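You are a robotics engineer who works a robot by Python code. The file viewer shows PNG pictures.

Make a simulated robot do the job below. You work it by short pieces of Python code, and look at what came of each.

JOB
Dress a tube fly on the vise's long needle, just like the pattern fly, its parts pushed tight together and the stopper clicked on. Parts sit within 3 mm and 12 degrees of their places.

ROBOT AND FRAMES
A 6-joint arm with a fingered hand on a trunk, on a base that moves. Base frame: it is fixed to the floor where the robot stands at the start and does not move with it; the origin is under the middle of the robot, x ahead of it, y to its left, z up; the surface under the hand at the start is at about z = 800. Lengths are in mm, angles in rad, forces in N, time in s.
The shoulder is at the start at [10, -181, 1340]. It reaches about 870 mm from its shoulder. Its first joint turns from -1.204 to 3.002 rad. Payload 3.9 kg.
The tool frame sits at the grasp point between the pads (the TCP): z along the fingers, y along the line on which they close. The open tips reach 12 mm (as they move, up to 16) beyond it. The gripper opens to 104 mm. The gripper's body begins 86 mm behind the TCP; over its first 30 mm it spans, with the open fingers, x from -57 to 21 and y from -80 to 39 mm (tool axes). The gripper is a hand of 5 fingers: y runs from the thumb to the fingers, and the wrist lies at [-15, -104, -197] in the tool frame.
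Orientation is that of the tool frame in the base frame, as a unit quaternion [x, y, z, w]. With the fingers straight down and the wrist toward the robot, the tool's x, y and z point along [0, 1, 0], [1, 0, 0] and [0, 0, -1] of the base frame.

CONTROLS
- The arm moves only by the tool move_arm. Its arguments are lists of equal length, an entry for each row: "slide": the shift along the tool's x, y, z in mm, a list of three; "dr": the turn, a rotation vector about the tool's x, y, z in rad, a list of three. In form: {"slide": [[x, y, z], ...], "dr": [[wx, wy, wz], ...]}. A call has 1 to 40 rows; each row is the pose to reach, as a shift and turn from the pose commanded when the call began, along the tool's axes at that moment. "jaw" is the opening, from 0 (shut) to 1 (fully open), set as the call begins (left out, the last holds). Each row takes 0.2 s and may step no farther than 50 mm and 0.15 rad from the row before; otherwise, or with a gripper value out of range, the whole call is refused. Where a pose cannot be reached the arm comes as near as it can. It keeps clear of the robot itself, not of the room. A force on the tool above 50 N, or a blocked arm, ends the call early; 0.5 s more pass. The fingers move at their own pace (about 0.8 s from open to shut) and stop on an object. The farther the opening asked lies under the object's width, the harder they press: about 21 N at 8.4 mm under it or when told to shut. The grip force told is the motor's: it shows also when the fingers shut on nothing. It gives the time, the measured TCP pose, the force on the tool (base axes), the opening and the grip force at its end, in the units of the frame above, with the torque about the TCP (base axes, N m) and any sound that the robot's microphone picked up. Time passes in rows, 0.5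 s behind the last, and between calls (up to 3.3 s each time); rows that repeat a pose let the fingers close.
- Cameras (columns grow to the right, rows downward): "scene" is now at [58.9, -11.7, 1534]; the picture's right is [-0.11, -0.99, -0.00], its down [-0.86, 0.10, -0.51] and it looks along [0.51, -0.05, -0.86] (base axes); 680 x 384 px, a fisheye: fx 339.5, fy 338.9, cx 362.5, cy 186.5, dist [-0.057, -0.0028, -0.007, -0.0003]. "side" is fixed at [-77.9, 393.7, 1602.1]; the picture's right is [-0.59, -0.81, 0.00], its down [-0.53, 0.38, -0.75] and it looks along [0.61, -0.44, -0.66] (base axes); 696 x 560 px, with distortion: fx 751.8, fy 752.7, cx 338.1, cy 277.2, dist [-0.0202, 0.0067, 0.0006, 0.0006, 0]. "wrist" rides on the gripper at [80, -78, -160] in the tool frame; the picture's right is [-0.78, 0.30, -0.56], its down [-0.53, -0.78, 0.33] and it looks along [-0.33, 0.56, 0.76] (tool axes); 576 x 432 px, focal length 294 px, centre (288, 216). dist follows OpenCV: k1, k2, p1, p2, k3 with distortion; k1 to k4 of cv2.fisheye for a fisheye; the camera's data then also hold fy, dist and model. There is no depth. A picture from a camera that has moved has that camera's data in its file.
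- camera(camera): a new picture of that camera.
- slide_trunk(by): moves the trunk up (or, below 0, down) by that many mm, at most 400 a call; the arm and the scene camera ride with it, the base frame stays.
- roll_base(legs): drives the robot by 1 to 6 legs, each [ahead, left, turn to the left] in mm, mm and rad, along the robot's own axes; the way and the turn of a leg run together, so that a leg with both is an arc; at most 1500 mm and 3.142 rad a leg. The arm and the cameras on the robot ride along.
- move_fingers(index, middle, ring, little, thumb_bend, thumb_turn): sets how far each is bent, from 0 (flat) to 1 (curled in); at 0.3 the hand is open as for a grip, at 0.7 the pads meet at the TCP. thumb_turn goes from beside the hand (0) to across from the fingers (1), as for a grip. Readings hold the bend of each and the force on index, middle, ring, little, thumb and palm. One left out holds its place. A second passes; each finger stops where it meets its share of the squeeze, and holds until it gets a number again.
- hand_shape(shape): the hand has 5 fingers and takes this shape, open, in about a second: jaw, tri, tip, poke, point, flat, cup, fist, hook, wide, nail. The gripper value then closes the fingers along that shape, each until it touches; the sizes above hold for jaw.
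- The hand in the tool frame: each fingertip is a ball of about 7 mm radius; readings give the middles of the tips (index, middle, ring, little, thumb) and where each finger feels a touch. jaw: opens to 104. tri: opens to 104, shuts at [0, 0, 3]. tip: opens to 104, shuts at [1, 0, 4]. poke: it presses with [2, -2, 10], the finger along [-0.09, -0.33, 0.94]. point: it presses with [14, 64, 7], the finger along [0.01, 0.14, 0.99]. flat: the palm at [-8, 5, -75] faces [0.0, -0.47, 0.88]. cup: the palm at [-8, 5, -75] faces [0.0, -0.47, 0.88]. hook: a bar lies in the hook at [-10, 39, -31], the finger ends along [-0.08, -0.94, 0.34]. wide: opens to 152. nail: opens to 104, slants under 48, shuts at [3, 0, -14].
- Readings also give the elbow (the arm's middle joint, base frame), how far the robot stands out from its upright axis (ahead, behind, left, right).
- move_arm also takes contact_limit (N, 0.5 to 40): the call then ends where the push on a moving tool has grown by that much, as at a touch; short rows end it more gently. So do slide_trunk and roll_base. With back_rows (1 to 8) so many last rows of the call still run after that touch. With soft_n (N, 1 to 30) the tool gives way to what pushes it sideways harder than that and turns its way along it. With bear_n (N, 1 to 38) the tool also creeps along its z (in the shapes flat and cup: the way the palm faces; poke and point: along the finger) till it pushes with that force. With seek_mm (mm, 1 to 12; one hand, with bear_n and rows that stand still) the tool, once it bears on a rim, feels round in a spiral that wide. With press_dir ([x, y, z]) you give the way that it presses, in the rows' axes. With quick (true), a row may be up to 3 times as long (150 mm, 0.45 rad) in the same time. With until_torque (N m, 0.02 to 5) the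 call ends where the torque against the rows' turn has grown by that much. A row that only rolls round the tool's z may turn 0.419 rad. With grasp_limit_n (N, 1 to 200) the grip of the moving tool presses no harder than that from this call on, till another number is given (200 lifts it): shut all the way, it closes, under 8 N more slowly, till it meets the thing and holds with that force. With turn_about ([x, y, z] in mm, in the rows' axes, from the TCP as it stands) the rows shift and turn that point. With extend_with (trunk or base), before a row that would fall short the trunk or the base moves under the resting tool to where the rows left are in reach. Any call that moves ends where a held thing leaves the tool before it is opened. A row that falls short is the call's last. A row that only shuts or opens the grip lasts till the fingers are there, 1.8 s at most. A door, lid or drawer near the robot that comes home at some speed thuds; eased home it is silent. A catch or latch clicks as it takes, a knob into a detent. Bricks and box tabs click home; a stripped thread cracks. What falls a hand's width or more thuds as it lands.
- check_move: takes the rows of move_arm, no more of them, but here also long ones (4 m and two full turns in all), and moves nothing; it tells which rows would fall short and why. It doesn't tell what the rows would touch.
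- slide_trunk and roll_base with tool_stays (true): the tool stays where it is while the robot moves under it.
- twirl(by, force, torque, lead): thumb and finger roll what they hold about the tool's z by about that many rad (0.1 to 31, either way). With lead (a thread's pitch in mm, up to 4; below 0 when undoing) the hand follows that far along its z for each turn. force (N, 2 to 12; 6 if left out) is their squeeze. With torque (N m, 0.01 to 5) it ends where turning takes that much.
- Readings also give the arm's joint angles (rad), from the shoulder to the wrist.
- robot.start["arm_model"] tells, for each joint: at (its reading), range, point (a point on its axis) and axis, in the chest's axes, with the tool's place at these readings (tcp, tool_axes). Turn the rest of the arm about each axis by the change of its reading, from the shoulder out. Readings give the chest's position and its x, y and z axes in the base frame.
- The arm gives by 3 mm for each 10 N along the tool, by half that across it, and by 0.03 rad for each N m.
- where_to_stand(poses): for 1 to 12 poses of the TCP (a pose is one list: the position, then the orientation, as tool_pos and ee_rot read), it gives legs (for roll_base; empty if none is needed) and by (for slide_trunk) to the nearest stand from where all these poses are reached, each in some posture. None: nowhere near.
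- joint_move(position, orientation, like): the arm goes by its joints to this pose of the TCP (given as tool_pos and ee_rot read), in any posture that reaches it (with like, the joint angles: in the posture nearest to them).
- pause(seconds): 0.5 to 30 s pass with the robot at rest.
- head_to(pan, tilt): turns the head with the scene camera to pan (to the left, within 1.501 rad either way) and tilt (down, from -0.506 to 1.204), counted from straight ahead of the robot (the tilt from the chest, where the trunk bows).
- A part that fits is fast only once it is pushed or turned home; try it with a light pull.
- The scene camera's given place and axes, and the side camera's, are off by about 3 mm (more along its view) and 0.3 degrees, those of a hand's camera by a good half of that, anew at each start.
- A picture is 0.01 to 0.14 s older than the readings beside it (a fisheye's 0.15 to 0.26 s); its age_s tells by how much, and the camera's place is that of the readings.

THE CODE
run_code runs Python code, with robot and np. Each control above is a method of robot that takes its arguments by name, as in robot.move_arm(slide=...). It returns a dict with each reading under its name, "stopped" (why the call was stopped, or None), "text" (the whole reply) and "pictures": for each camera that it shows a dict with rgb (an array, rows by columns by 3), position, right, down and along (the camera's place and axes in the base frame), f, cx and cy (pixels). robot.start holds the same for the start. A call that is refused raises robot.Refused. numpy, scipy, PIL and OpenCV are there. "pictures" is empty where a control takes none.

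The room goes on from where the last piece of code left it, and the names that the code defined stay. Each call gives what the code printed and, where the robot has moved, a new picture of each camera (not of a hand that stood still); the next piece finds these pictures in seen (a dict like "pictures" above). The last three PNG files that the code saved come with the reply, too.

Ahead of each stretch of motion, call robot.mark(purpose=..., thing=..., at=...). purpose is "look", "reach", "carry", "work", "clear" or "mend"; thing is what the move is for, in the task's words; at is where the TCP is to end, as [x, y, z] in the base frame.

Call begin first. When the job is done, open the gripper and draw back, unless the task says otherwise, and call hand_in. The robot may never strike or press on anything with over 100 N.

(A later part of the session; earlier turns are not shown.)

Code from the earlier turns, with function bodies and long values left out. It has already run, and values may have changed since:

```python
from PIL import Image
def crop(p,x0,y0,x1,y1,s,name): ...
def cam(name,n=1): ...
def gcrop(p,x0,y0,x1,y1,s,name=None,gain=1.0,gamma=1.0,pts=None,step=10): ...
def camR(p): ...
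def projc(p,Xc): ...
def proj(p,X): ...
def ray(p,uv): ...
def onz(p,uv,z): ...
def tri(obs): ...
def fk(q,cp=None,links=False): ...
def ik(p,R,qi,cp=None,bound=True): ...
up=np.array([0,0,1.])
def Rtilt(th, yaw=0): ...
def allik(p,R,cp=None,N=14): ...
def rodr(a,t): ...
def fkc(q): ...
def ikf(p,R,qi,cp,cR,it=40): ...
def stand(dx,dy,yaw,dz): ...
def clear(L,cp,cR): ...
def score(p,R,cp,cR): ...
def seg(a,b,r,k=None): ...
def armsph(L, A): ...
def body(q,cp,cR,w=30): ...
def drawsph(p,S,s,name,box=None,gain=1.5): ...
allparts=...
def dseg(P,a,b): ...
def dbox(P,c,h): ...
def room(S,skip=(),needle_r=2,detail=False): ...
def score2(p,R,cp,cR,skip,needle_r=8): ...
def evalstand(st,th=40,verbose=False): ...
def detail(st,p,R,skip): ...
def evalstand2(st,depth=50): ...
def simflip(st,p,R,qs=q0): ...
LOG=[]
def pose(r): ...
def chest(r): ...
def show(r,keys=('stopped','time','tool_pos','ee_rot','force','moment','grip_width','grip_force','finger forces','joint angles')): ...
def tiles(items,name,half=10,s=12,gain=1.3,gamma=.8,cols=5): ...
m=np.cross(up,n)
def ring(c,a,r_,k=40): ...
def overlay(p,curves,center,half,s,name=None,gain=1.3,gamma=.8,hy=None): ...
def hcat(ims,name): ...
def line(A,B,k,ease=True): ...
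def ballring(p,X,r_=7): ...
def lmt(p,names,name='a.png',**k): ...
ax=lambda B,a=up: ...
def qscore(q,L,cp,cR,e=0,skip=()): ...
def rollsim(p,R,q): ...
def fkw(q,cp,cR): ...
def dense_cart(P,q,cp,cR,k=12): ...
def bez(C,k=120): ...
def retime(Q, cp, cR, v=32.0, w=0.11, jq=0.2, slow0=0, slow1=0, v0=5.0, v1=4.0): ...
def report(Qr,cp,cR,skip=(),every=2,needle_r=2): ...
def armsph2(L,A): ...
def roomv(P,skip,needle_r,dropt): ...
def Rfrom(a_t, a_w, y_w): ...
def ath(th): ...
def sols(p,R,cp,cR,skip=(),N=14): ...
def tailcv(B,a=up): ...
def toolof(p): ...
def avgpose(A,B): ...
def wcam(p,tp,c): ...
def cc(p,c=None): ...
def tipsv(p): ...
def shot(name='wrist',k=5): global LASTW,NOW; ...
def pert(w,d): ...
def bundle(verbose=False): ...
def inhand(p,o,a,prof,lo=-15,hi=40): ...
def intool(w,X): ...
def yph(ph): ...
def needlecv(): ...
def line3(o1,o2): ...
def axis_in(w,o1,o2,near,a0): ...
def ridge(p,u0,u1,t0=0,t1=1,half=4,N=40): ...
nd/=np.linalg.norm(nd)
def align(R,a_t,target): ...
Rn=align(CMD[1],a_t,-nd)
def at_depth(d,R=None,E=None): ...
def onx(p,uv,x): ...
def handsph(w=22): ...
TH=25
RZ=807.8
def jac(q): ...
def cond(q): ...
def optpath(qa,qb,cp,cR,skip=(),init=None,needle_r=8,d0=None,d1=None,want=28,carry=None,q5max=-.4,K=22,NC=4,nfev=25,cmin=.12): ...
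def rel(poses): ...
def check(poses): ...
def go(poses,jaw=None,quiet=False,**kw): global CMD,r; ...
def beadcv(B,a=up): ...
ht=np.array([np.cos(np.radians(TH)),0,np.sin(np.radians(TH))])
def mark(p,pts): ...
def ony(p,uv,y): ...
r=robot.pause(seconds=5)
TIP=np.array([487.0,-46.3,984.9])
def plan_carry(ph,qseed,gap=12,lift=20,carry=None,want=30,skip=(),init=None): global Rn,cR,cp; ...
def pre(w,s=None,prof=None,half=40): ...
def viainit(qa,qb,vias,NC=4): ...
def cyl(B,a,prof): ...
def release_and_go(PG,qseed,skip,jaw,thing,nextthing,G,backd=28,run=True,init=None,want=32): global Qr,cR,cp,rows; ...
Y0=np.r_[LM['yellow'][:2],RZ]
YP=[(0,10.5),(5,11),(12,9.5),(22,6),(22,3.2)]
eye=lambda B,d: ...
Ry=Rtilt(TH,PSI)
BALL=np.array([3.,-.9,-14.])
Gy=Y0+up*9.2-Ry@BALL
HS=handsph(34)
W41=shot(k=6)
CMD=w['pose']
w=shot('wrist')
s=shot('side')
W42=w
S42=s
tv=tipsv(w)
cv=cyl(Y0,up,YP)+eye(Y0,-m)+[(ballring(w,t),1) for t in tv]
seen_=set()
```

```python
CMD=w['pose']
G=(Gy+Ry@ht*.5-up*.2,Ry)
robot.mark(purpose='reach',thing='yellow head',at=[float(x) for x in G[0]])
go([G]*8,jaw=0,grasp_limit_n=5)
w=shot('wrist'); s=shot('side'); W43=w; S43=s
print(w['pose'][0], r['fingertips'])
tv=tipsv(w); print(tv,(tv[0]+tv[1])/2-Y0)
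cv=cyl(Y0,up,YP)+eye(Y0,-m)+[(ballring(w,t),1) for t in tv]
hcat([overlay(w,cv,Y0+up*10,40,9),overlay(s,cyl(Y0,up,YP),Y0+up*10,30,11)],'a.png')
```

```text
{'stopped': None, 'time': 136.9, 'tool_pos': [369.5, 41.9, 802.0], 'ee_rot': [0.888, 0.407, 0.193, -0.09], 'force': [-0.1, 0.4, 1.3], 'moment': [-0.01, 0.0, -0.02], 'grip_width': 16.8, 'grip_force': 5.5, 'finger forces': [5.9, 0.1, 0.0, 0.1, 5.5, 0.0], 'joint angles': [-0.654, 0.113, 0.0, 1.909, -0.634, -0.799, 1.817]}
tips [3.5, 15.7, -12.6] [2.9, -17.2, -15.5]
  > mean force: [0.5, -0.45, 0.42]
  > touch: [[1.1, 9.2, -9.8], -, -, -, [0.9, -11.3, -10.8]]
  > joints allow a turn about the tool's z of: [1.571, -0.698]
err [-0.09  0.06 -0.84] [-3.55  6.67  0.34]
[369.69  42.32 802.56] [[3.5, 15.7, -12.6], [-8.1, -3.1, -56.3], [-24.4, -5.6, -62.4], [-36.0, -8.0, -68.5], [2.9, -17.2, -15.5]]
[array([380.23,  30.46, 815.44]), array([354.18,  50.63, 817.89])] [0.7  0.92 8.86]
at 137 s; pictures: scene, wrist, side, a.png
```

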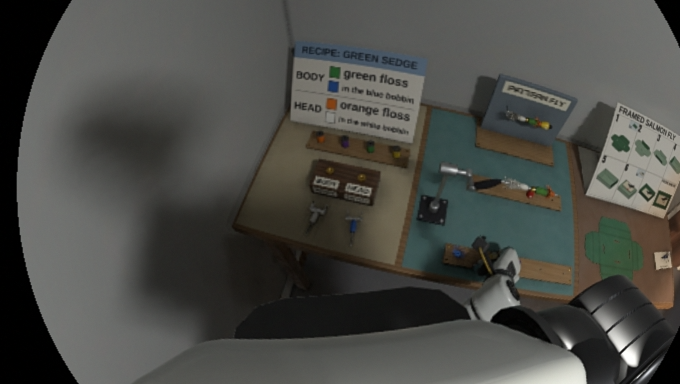

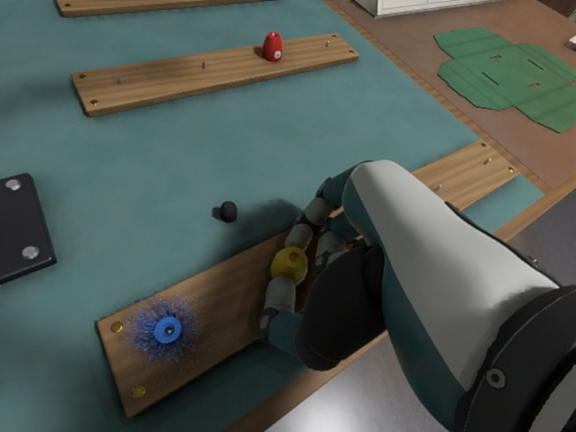

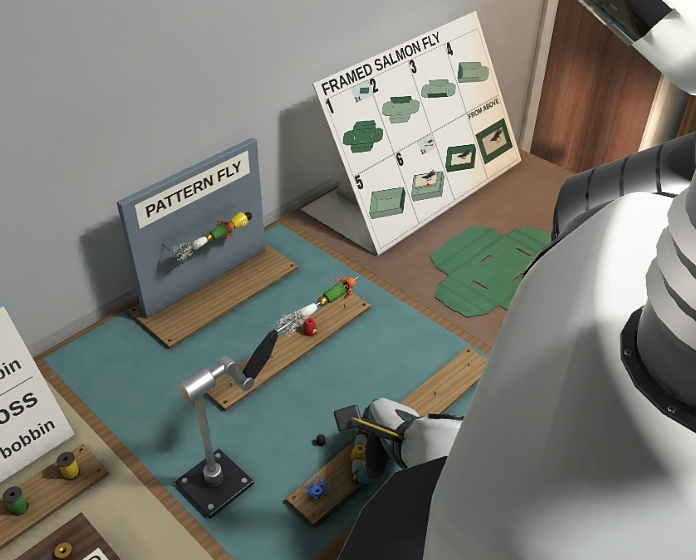

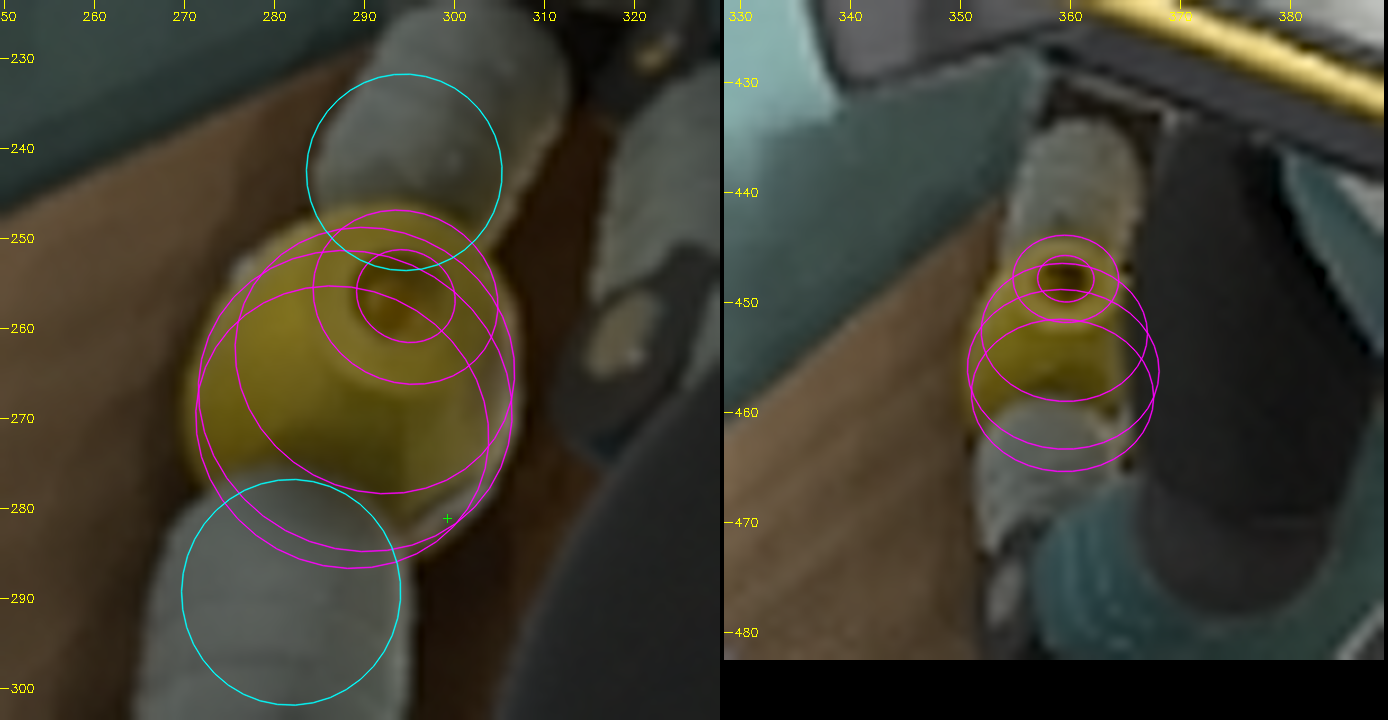

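```python
CMD=w['pose']; E0=intool(W43,Y0+up*22); print(E0)
T=(CMD[0]+up*18,CMD[1])
robot.mark(purpose='carry',thing='yellow head',at=[float(x) for x in T[0]])
go(line(CMD,T,5))
w=shot('wrist'); s=shot('side'); W44=w; S44=s
print(w['pose'][0], r['fingertips'])
pt,Rt=w['pose']; a_t=W43['pose'][1].T@up; B=pt+Rt@intool(W43,Y0)
cv=cyl(B,Rt@a_t,YP)+eye(B,-m)
hcat([overlay(w,cv,B+up*10,35,10),overlay(s,cv,B+up*10,30,11)],'a.png')
hcat([overlay(w,[],B+up*10,35,10,gain=1.8),overlay(s,[],B+up*10,30,11,gain=1.6)],'b.png')
```

```text
[  7.64  -0.7  -26.47]
{'stopped': None, 'time': 138.2, 'tool_pos': [369.4, 42.8, 820.6], 'ee_rot': [0.888, 0.407, 0.195, -0.089], 'force': [0.3, -0.4, 0.2], 'moment': [0.02, 0.02, 0.07], 'grip_width': 16.8, 'grip_force': 5.0, 'finger forces': [5.1, 0.0, 0.1, 0.1, 5.2, 0.0], 'joint angles': [-0.67, 0.119, 0.0, 1.981, -0.604, -0.846, 1.778]}
tips [3.5, 15.7, -12.6] [2.9, -17.2, -15.5]
  > touch: [[1.3, 10.5, -10.3], -, -, -, [1.1, -10.8, -10.8]]
  > joints allow a turn about the tool's z of: [1.571, -0.698]
err [-0.29  0.48  0.04] [-1.18 -2.22  0.82]
[369.53  42.36 820.67] [[3.5, 15.7, -12.6], [-7.6, -2.0, -56.6], [-24.8, -5.2, -64.3], [-36.7, -7.0, -69.4], [2.9, -17.2, -15.5]]
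at 138 s; pictures: scene, wrist, side, a.png, b.png
```

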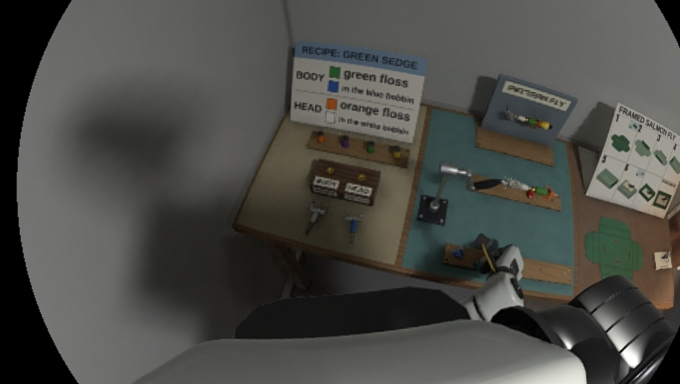

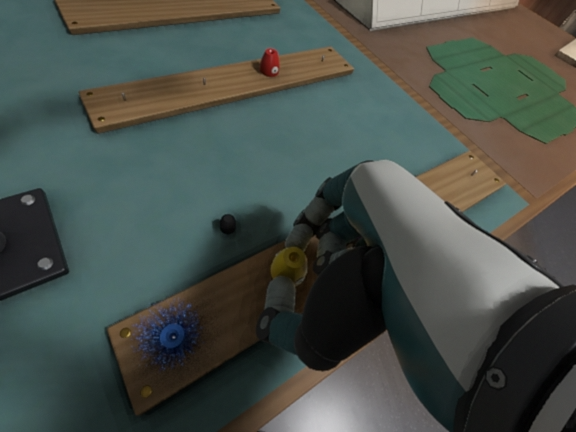

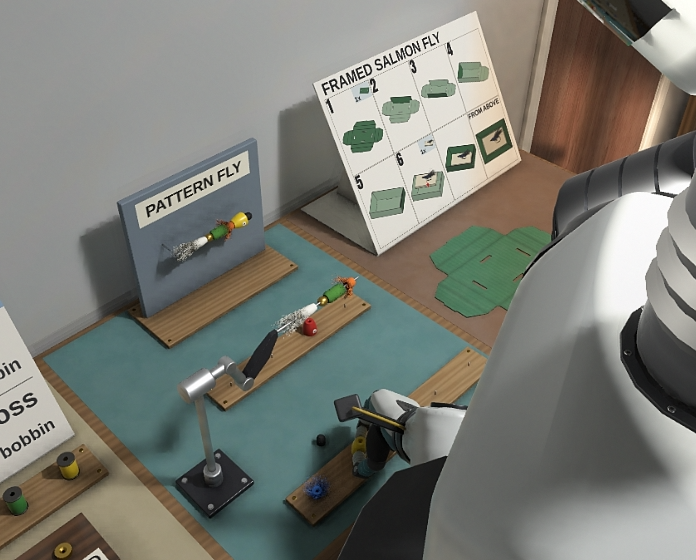

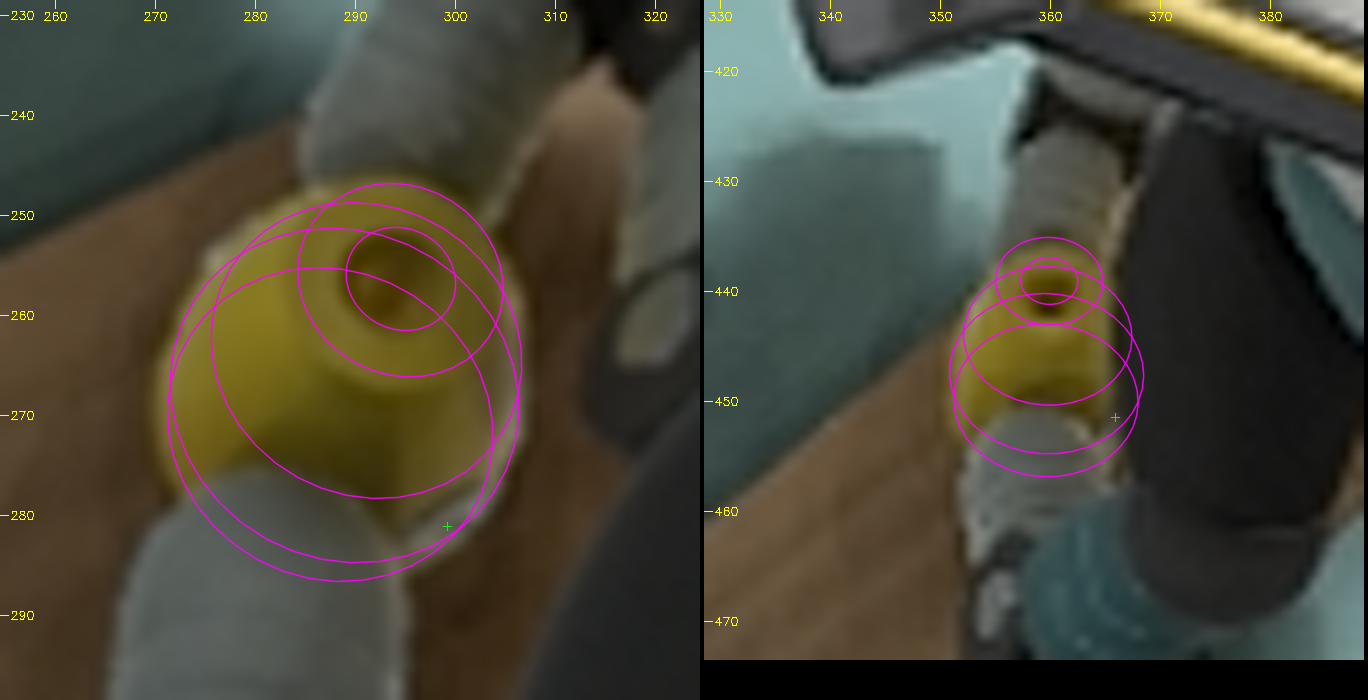

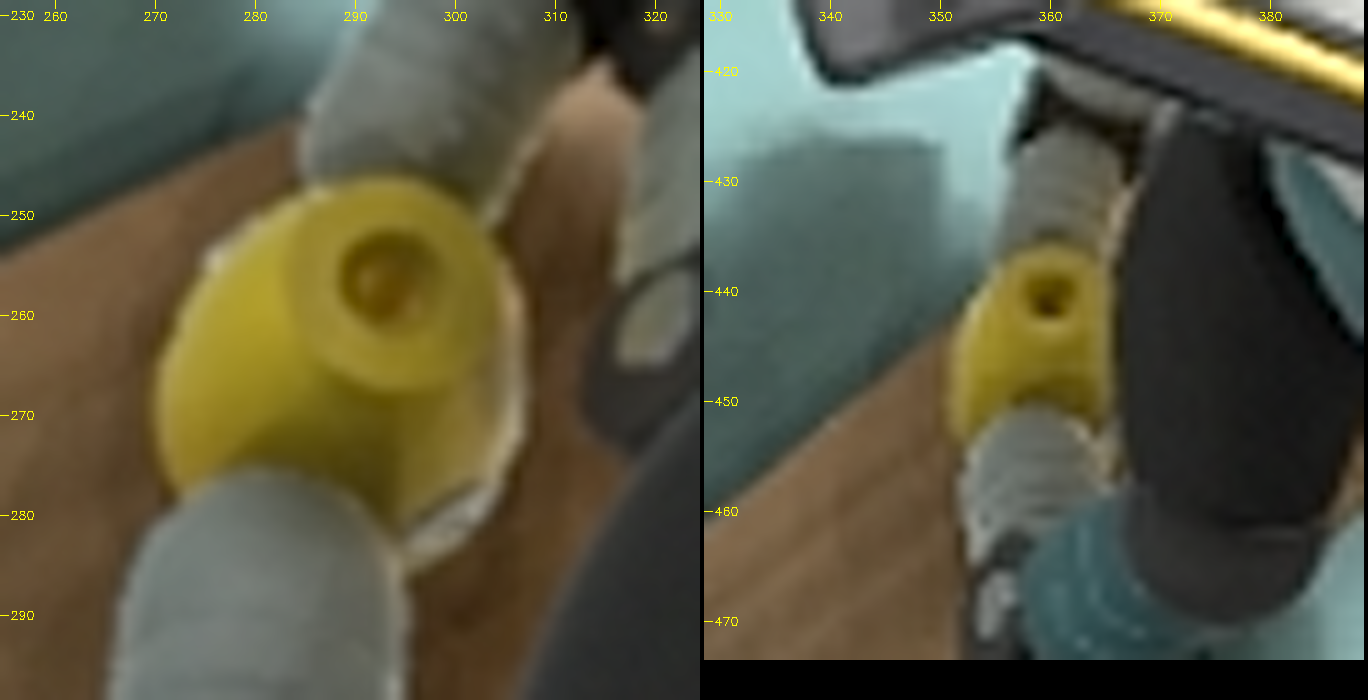

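```python
allparts.pop('yellow',None)
X=onz(cc(W44),(293.4,256.2),(W44['pose'][0]+W44['pose'][1]@E0)[2]); E_t=intool(W44,X); print(E_t,a_t)
e_t=W43['pose'][1].T@(-m)
CMD=w['pose']
rows,Qr=plan_carry(50,np.array([-.35,.4,0,1.55,-1.55,-1.35,1.4]),gap=12,lift=8)
print('eye dir',Rn@e_t,'axis',Rn@a_t)
print(rows[-1][0])
```

```text
[  8.23  -0.9  -26.2 ] [ 0.42 -0.   -0.91]
len 272 straight 251 clear [25 33 39 45 50 56 62 56 48 41 35 32 30 29 30 32 32 32 30 23 15  8] torso 216 cond 0.32
0 [370.  42. 825.] [-0.67  0.13  1.99 -0.59 -0.86  1.77] torso 238 arm table 122.3 hand parts 23.2
3 [371.  39. 843.] [-0.66  0.09  2.03 -0.67 -0.93  1.7 ] torso 226 arm table 138.2 hand parts 36.0
6 [387.   6. 874.] [-0.62  0.08  2.   -0.94 -1.05  1.69] torso 217 arm parts 149.1 hand parts 60.9
9 [409. -44. 917.] [-0.61  0.2   1.98 -1.11 -1.2   1.66] torso 244 arm vise 140.5 hand needle 46.0
12 [447. -90. 956.] [-0.56  0.38  1.9  -1.18 -1.31  1.54] torso 292 arm needle 114.9 hand needle 34.6
15 [ 490. -111.  980.] [-0.44  0.45  1.69 -1.36 -1.33  1.48] torso 318 arm needle 72.9 hand needle 32.2
18 [ 500. -103.  983.] [-0.37  0.41  1.57 -1.53 -1.33  1.39] torso 310 arm needle 59.1 hand needle 14.4
21 [497. -84. 983.] [-0.35  0.36  1.58 -1.57 -1.32  1.36] torso 294 arm needle 59.4 hand needle 13.6
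22
max steps 25.0 0.108
every row is in reach
eye dir [-0.99 -0.17  0.  ] axis [-0.17  0.99  0.01]
[496.69 -84.45 983.13]
at 138 s; pictures: scene, wrist, side
```

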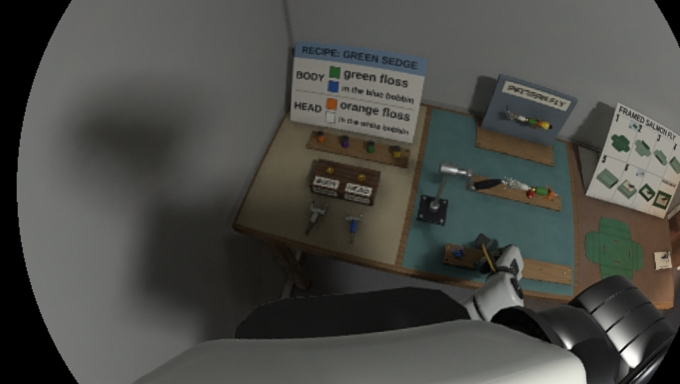

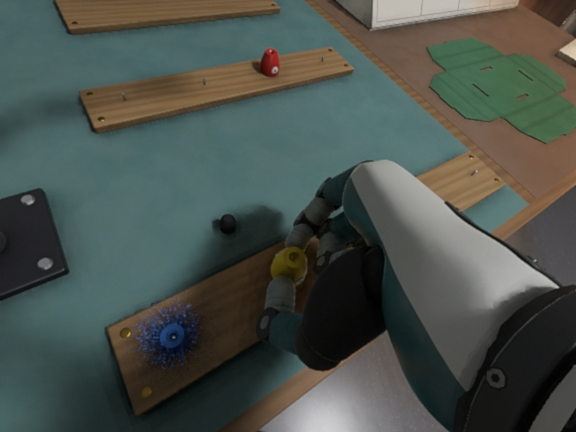

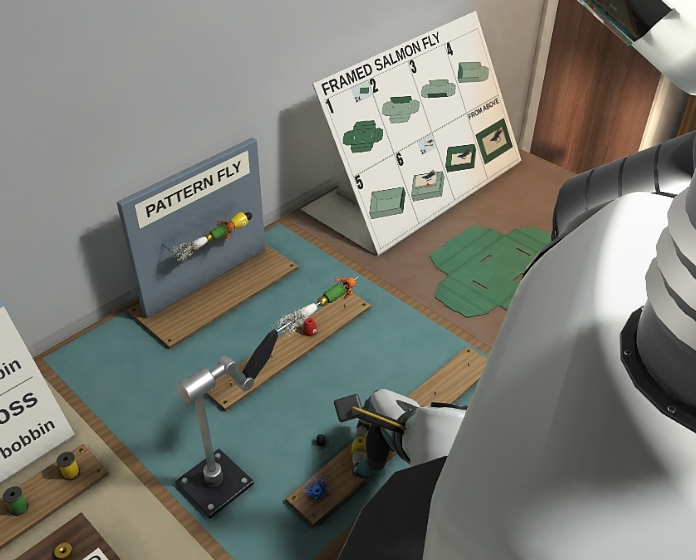

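```python
for d in (10,20,29):
    P,R=at_depth(d)
    X=P+HS[:,:3]@R.T; dep=-(X-TIP)@nd; lat=np.linalg.norm((X-TIP)+np.outer(dep,nd),axis=1)-HS[:,3]
    k=np.argsort(lat)[:12]; print(d,[(round(dep[i]),round(lat[i],1)) for i in k])
```

```text
10 [(9, np.float64(12.2)), (9, np.float64(12.7)), (8, np.float64(13.9)), (14, np.float64(14.3)), (-3, np.float64(15.1)), (19, np.float64(16.2)), (72, np.float64(16.4)), (7, np.float64(16.8)), (67, np.float64(17.2)), (-3, np.float64(17.9)), (24, np.float64(18.3)), (78, np.float64(20.4))]
20 [(19, np.float64(12.2)), (19, np.float64(12.7)), (18, np.float64(13.9)), (24, np.float64(14.3)), (7, np.float64(15.1)), (29, np.float64(16.2)), (82, np.float64(16.4)), (17, np.float64(16.8)), (77, np.float64(17.2)), (7, np.float64(17.9)), (34, np.float64(18.3)), (88, np.float64(20.4))]
29 [(28, np.float64(12.2)), (28, np.float64(12.7)), (27, np.float64(13.9)), (33, np.float64(14.3)), (16, np.float64(15.1)), (38, np.float64(16.2)), (91, np.float64(16.4)), (26, np.float64(16.8)), (86, np.float64(17.2)), (16, np.float64(17.9)), (43, np.float64(18.3)), (97, np.float64(20.4))]
at 138 s; pictures: none, as the robot has not moved
```

```python
robot.mark(purpose='carry',thing='yellow head',at=[float(x) for x in rows[-1][0]])
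go(rows)
w=shot('wrist'); s=shot('side'); W45=w; S45=s
pre(w,s,[(0,3.2),(0,6)])
hcat([overlay(w,[],TIP,40,9,gain=1.6),overlay(s,[],TIP,40,9,gain=1.3)],'b.png')
print(w['pose'][1]@e_t,w['pose'][1]@a_t)
```

```text
{'stopped': None, 'time': 143.0, 'tool_pos': [497.3, -83.8, 983.8], 'ee_rot': [0.67, 0.437, -0.043, 0.598], 'force': [0.6, 0.1, -0.5], 'moment': [-0.03, 0.01, 0.0], 'grip_width': 16.2, 'grip_force': 4.4, 'finger forces': [5.2, 0.1, 0.0, 0.1, 5.2, 0.0], 'joint angles': [-0.353, 0.358, 0.0, 1.592, -1.574, -1.321, 1.354]}
tips [3.5, 15.7, -12.6] [1.9, -17.3, -13.9]
  > touch: [[-0.7, 9.9, -9.8], -, -, -, [-0.2, -10.6, -12.7]]
  > joints allow a turn about the tool's z of: [1.571, -2.618]
err [0.61 0.65 0.67] [5.16 3.61 1.04]
tip from entry [  4.61  -0.68 -10.29] along 11.274808891560008 lateral [-0.11 -0.66 -0.05]
[-0.99 -0.17  0.  ] [-0.17  0.99  0.01]
at 143 s; pictures: scene, wrist, side, a.png, b.png
```

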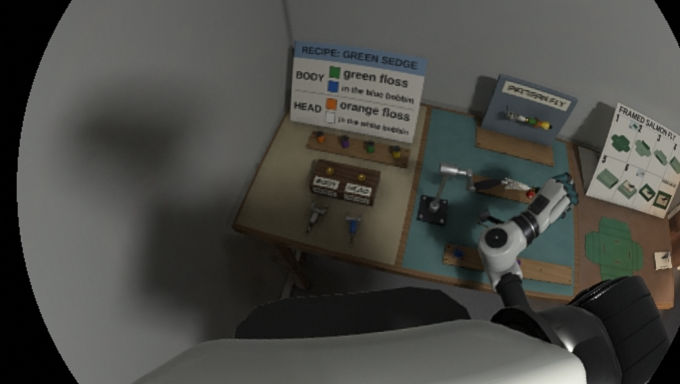

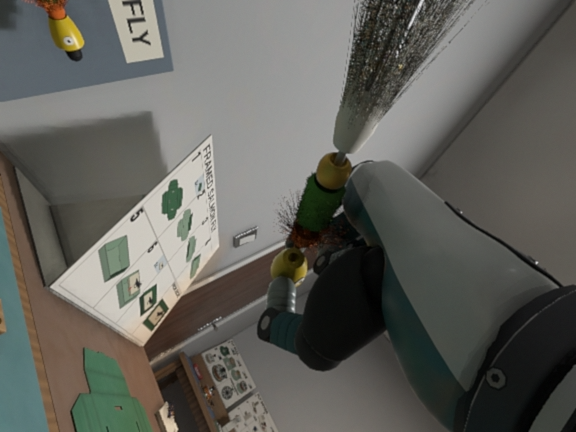

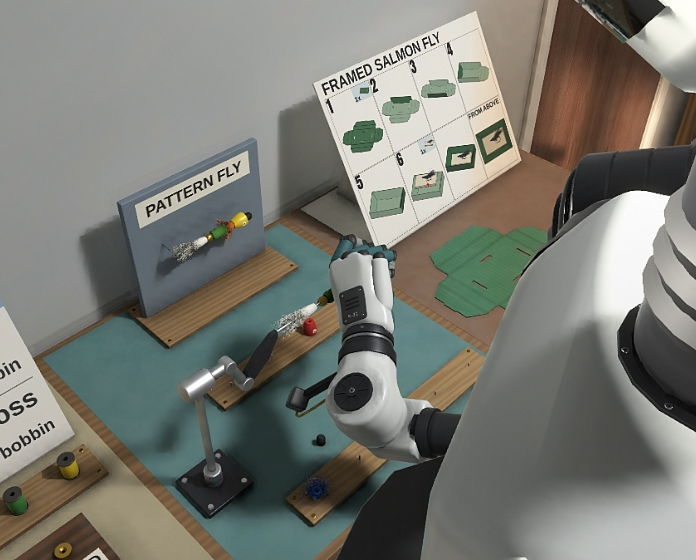

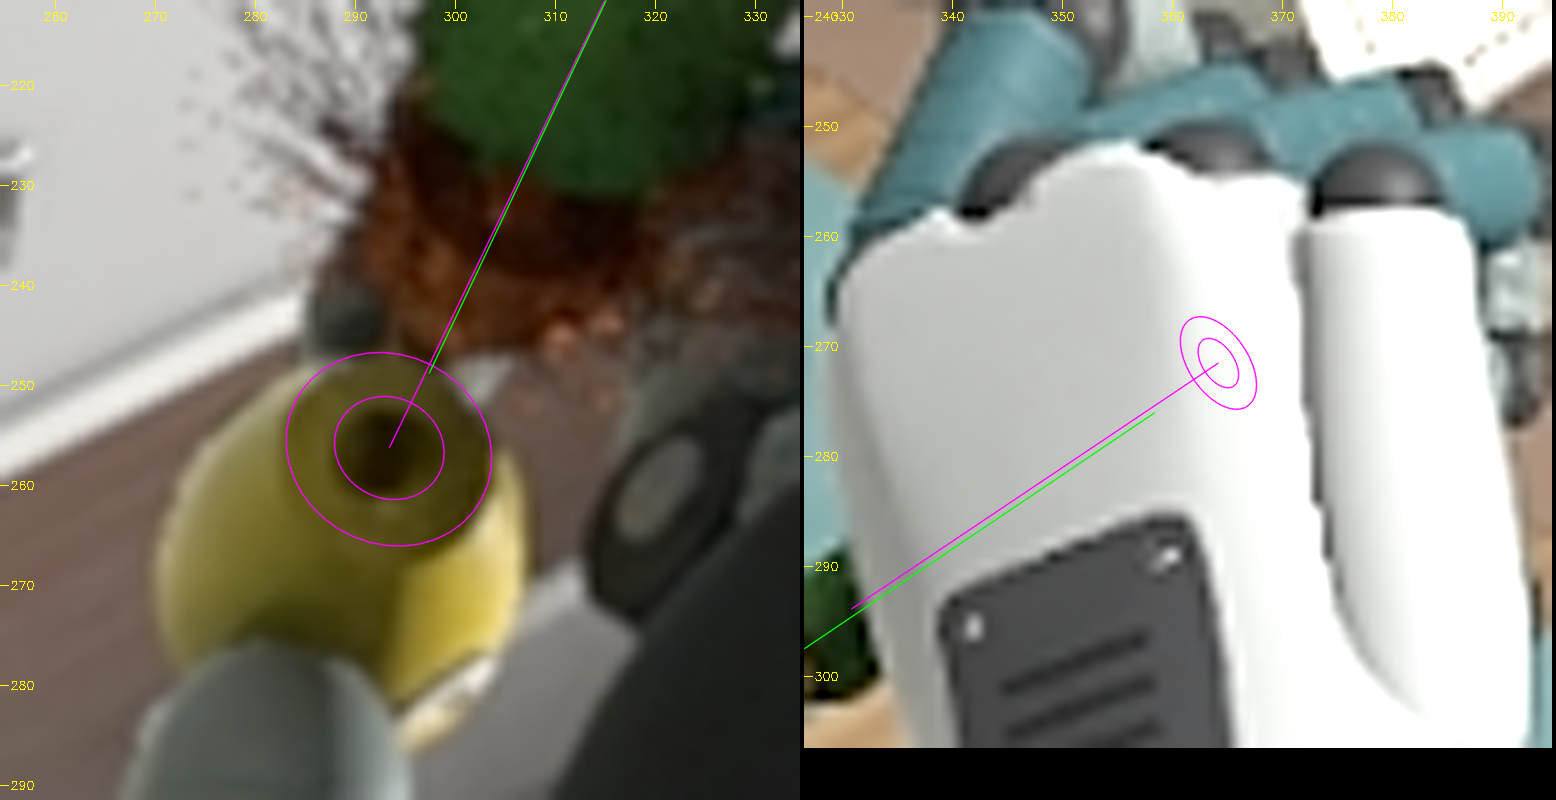

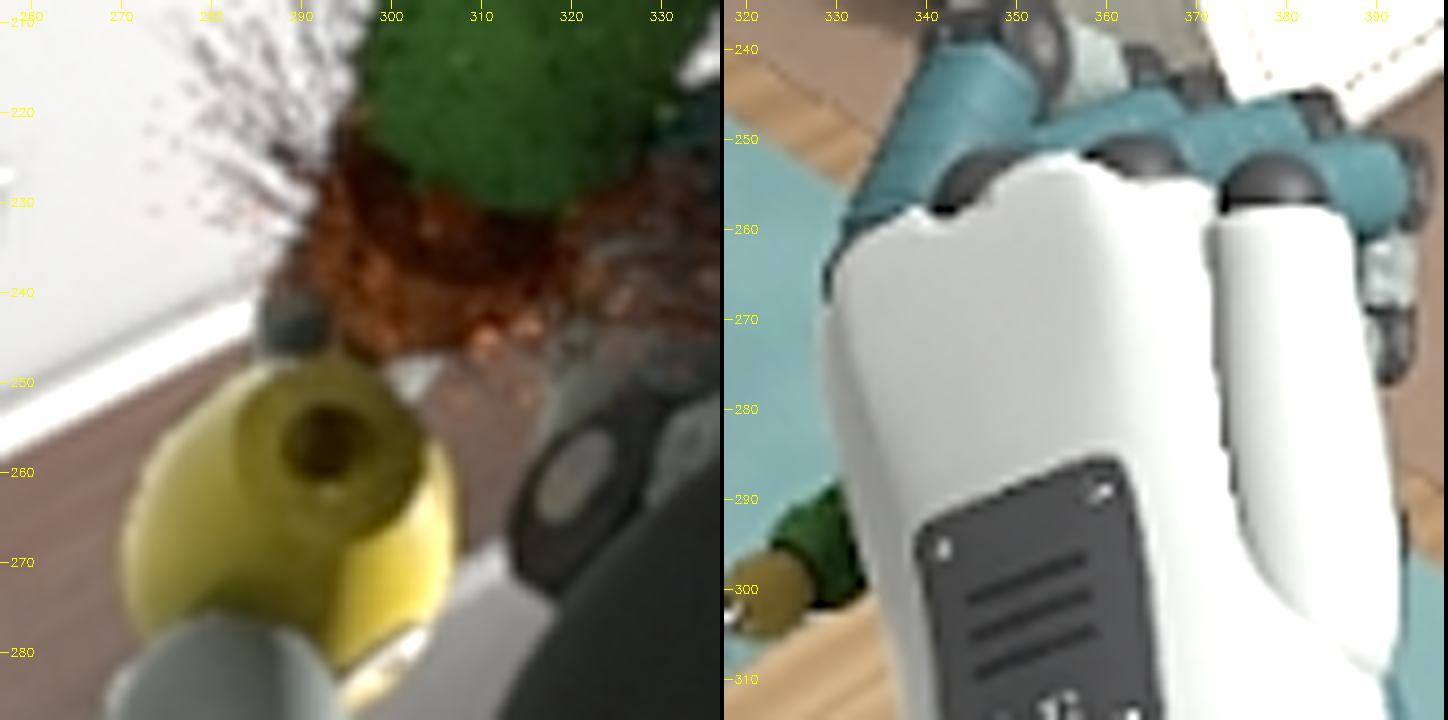

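```python
hcat([overlay(W45,[],(66,35),32,12,gain=1.3),overlay(S45,[],(238,222),22,17,gain=1.0)],'a.png')
```

```text
at 143 s; pictures: a.png
```

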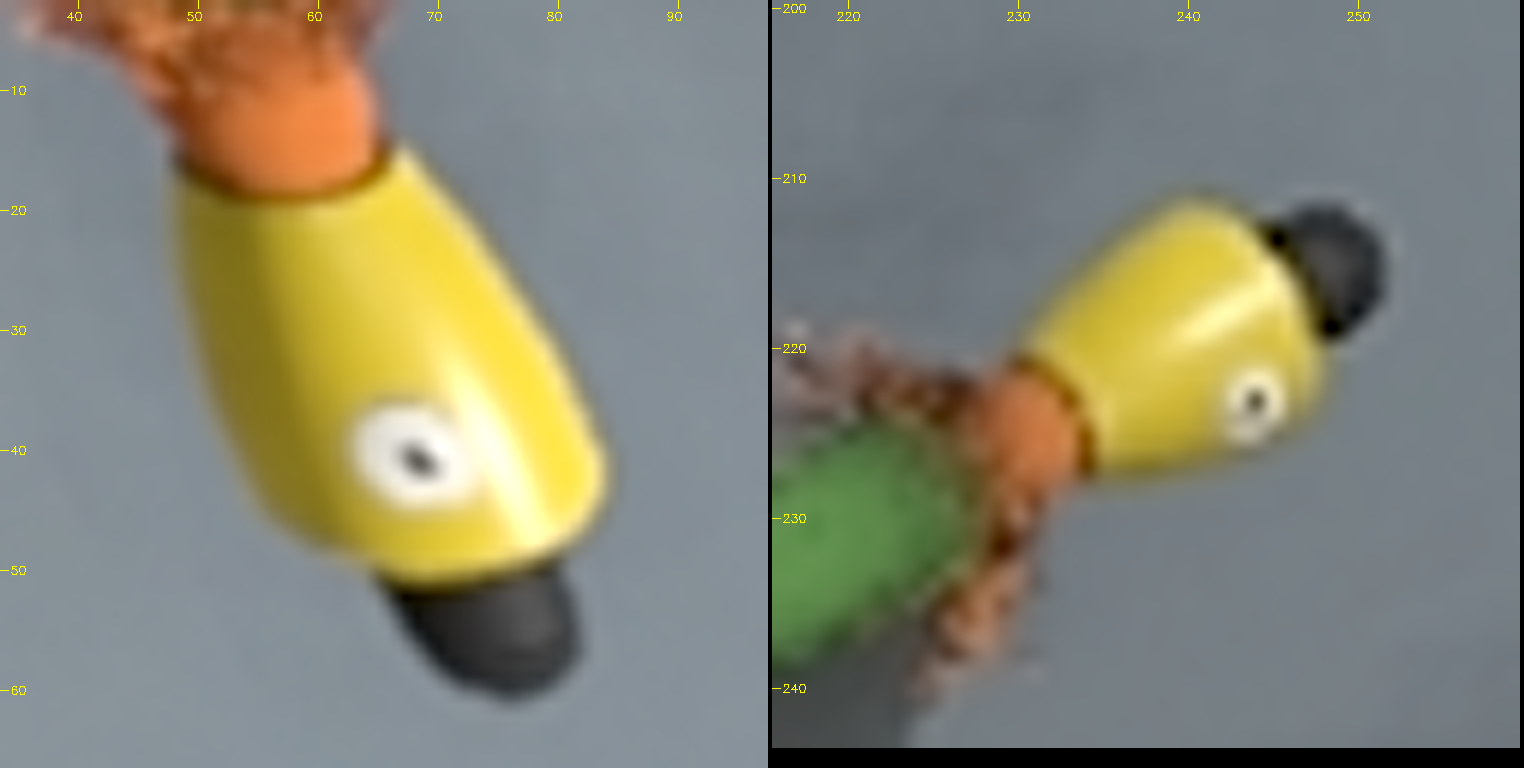

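```python
Pe,e1=tri([(cc(W45),(68.5,40.8)),(cc(S45),(243.9,223.1))]); print(Pe,e1)
Pc,e2=tri([(cc(W45),(67.8,37.5)),(cc(S45),(241.3,218.6))]); print(Pc,e2)
Ps,e3=tri([(cc(W45),(75.0,54.0)),(cc(S45),(247.7,215.5))]); print(Ps,e3)
Ph,e4=tri([(cc(W45),(56.5,11.0)),(cc(S45),(230.3,225.2))]); print(Ph,e4)
ax=(Ps-Ph)/np.linalg.norm(Ps-Ph); d=Pe-Ph; d-=ax*(d@ax); print(ax,d,np.degrees(np.arctan2(d[2],-d@m)))
```

```text
[739.91 -22.46 925.49] [array([0.19, 0.29]), array([-0.13,  0.05])]
[751.24 -24.22 926.21] [array([0.51, 0.78]), array([-0.37,  0.13])]
[752.57 -37.09 925.99] [array([-0.14, -0.23]), array([ 0.12, -0.04])]
[746.37  -3.05 926.32] [array([-0.05, -0.07]), array([ 0.03, -0.01])]
[ 0.18 -0.98 -0.01] [-9.67 -1.76 -0.65] -3.8078932363772524
at 143 s; pictures: none, as the robot has not moved
```

```python
pt,Rt=W45['pose']; X0=pt+Rt@E_t
X=ony(W45,(293.0,256.9),X0[1]); E_t=intool(W45,X); print(E_t)
CMD=w['pose']
ds=[-9,-6,-3,0,3,6,9,12,15,18,21,24,26,28,30,31.5,33]
rows=[at_depth(d) for d in ds]
robot.mark(purpose='carry',thing='yellow head',at=[float(x) for x in at_depth(29)[0]])
go(rows,contact_limit=3)
w=shot('wrist'); s=shot('side'); W46=w; S46=s
pre(w,s,[(0,3.2),(0,6)])
Image.fromarray(w['rgb']).resize((1152,864),Image.BICUBIC).save('b.png')
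print(w['pose'][1]@e_t,w['pose'][1]@a_t)
```

```text
[  388.91 -1123.12    83.82]
Traceback (most recent call last):
  File "code108", line 7, in <module>
    go(rows,contact_limit=3)
    ~~^^^^^^^^^^^^^^^^^^^^^^
  File "code61", line 18, in go
    r=robot.move_arm(**a); LOG.append(r)
Refused: row 1 steps farther than a row can; nothing moved
at 143 s; pictures: scene, wrist, side
```

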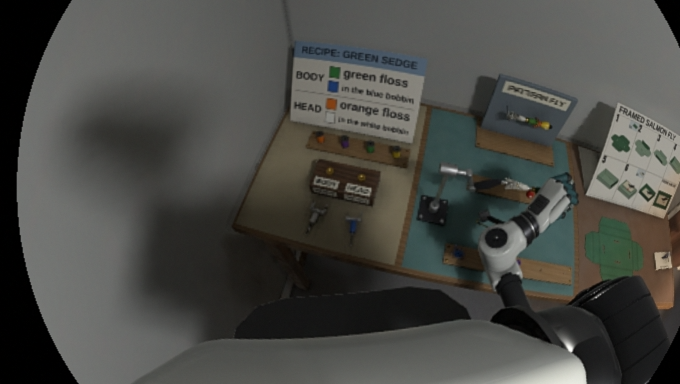

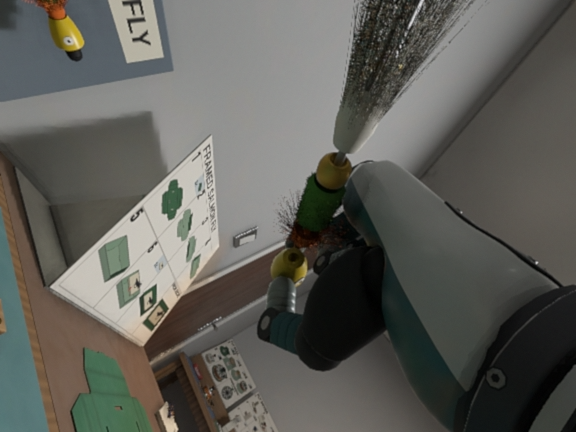

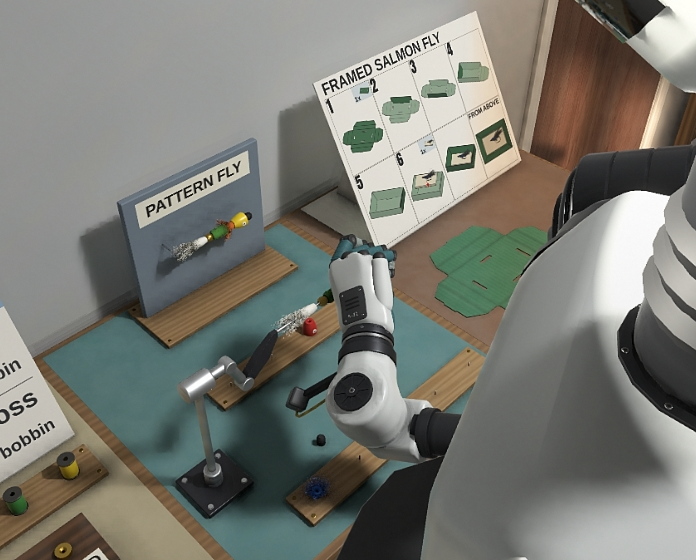

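```python
E_old=Rt.T@(X0-pt); print(E_old)
q=cc(W45); d=onz(q,(293.0,256.9),q['position'][2]+10)-q['position']; d/=np.linalg.norm(d)
A=Rt@a_t; t=((X0-q['position'])@A)/(d@A); X=q['position']+t*d; E_t=intool(W45,X); print(E_t)
CMD=W45['pose']
rows=[at_depth(d) for d in ds]; check(rows); print(rows[0][0],CMD[0])
```

```text
[  8.23  -0.9  -26.2 ]
[  8.31  -1.41 -26.16]
max steps 3.0 0.005
every row is in reach
[496.44 -81.45 983.58] [497.13 -83.63 983.38]
at 143 s; pictures: scene, wrist, side
```

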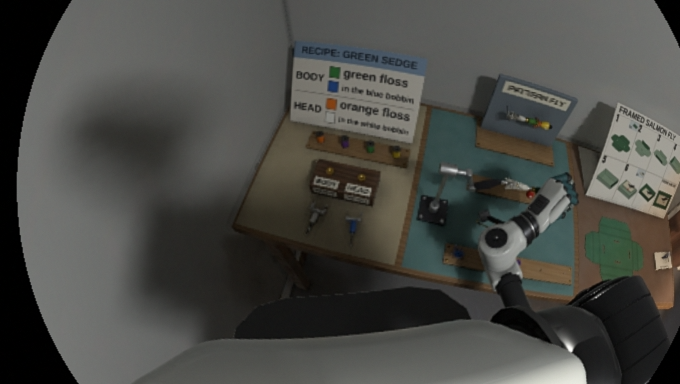

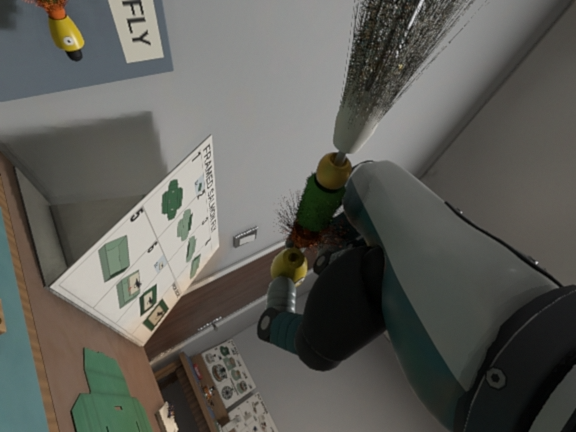

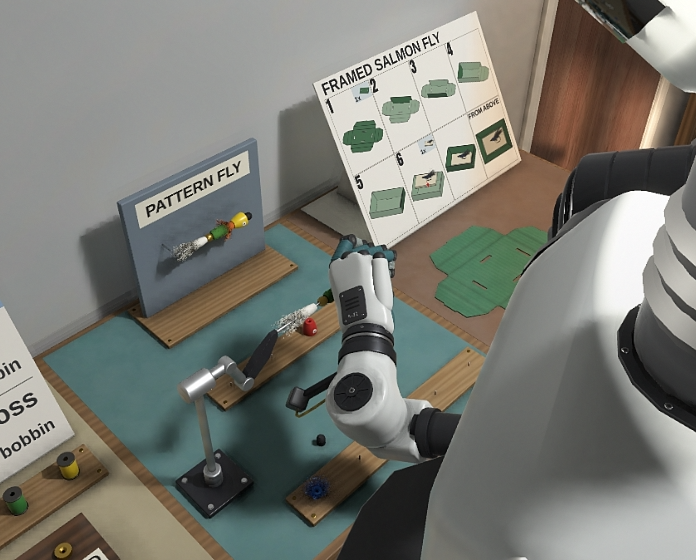

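```python
rows=[at_depth(d) for d in [-9,-6,-3,0,3,6,9,12,15,18,21,24,26,28,29.5,31]]
robot.mark(purpose='carry',thing='yellow head',at=[float(x) for x in at_depth(29)[0]])
go(rows,contact_limit=3)
w=shot('wrist'); s=shot('side'); W46=w; S46=s
pre(w,s,[(0,3.2),(0,6)])
Image.fromarray(w['rgb']).resize((1152,864),Image.BICUBIC).save('b.png')
print(w['pose'][1]@e_t,w['pose'][1]@a_t)
```

```text
{'stopped': None, 'time': 146.6, 'tool_pos': [490.9, -41.8, 982.9], 'ee_rot': [0.668, 0.436, -0.043, 0.602], 'force': [0.0, 0.6, 0.2], 'moment': [0.0, -0.01, 0.0], 'grip_width': 15.8, 'grip_force': 4.5, 'finger forces': [5.0, 0.0, 0.1, 0.0, 5.2, 0.1], 'joint angles': [-0.302, 0.241, 0.0, 1.588, -1.686, -1.304, 1.309]}
tips [3.5, 15.7, -12.6] [1.9, -17.3, -13.9]
  > touch: [[1.6, 9.7, -10.2], -, -, -, [0.2, -10.8, -11.2]]
  > joints allow a turn about the tool's z of: [1.396, -2.618]
err [ 1.1   0.21 -0.88] [-2.68 -0.91  1.79]
tip from entry [-14.28  -0.2   27.89] along -31.30689490133041 lateral [-1.19 -0.26 -0.55]
[-0.99 -0.17 -0.  ] [-0.17  0.99  0.  ]
at 147 s; pictures: scene, wrist, side, a.png, b.png
```

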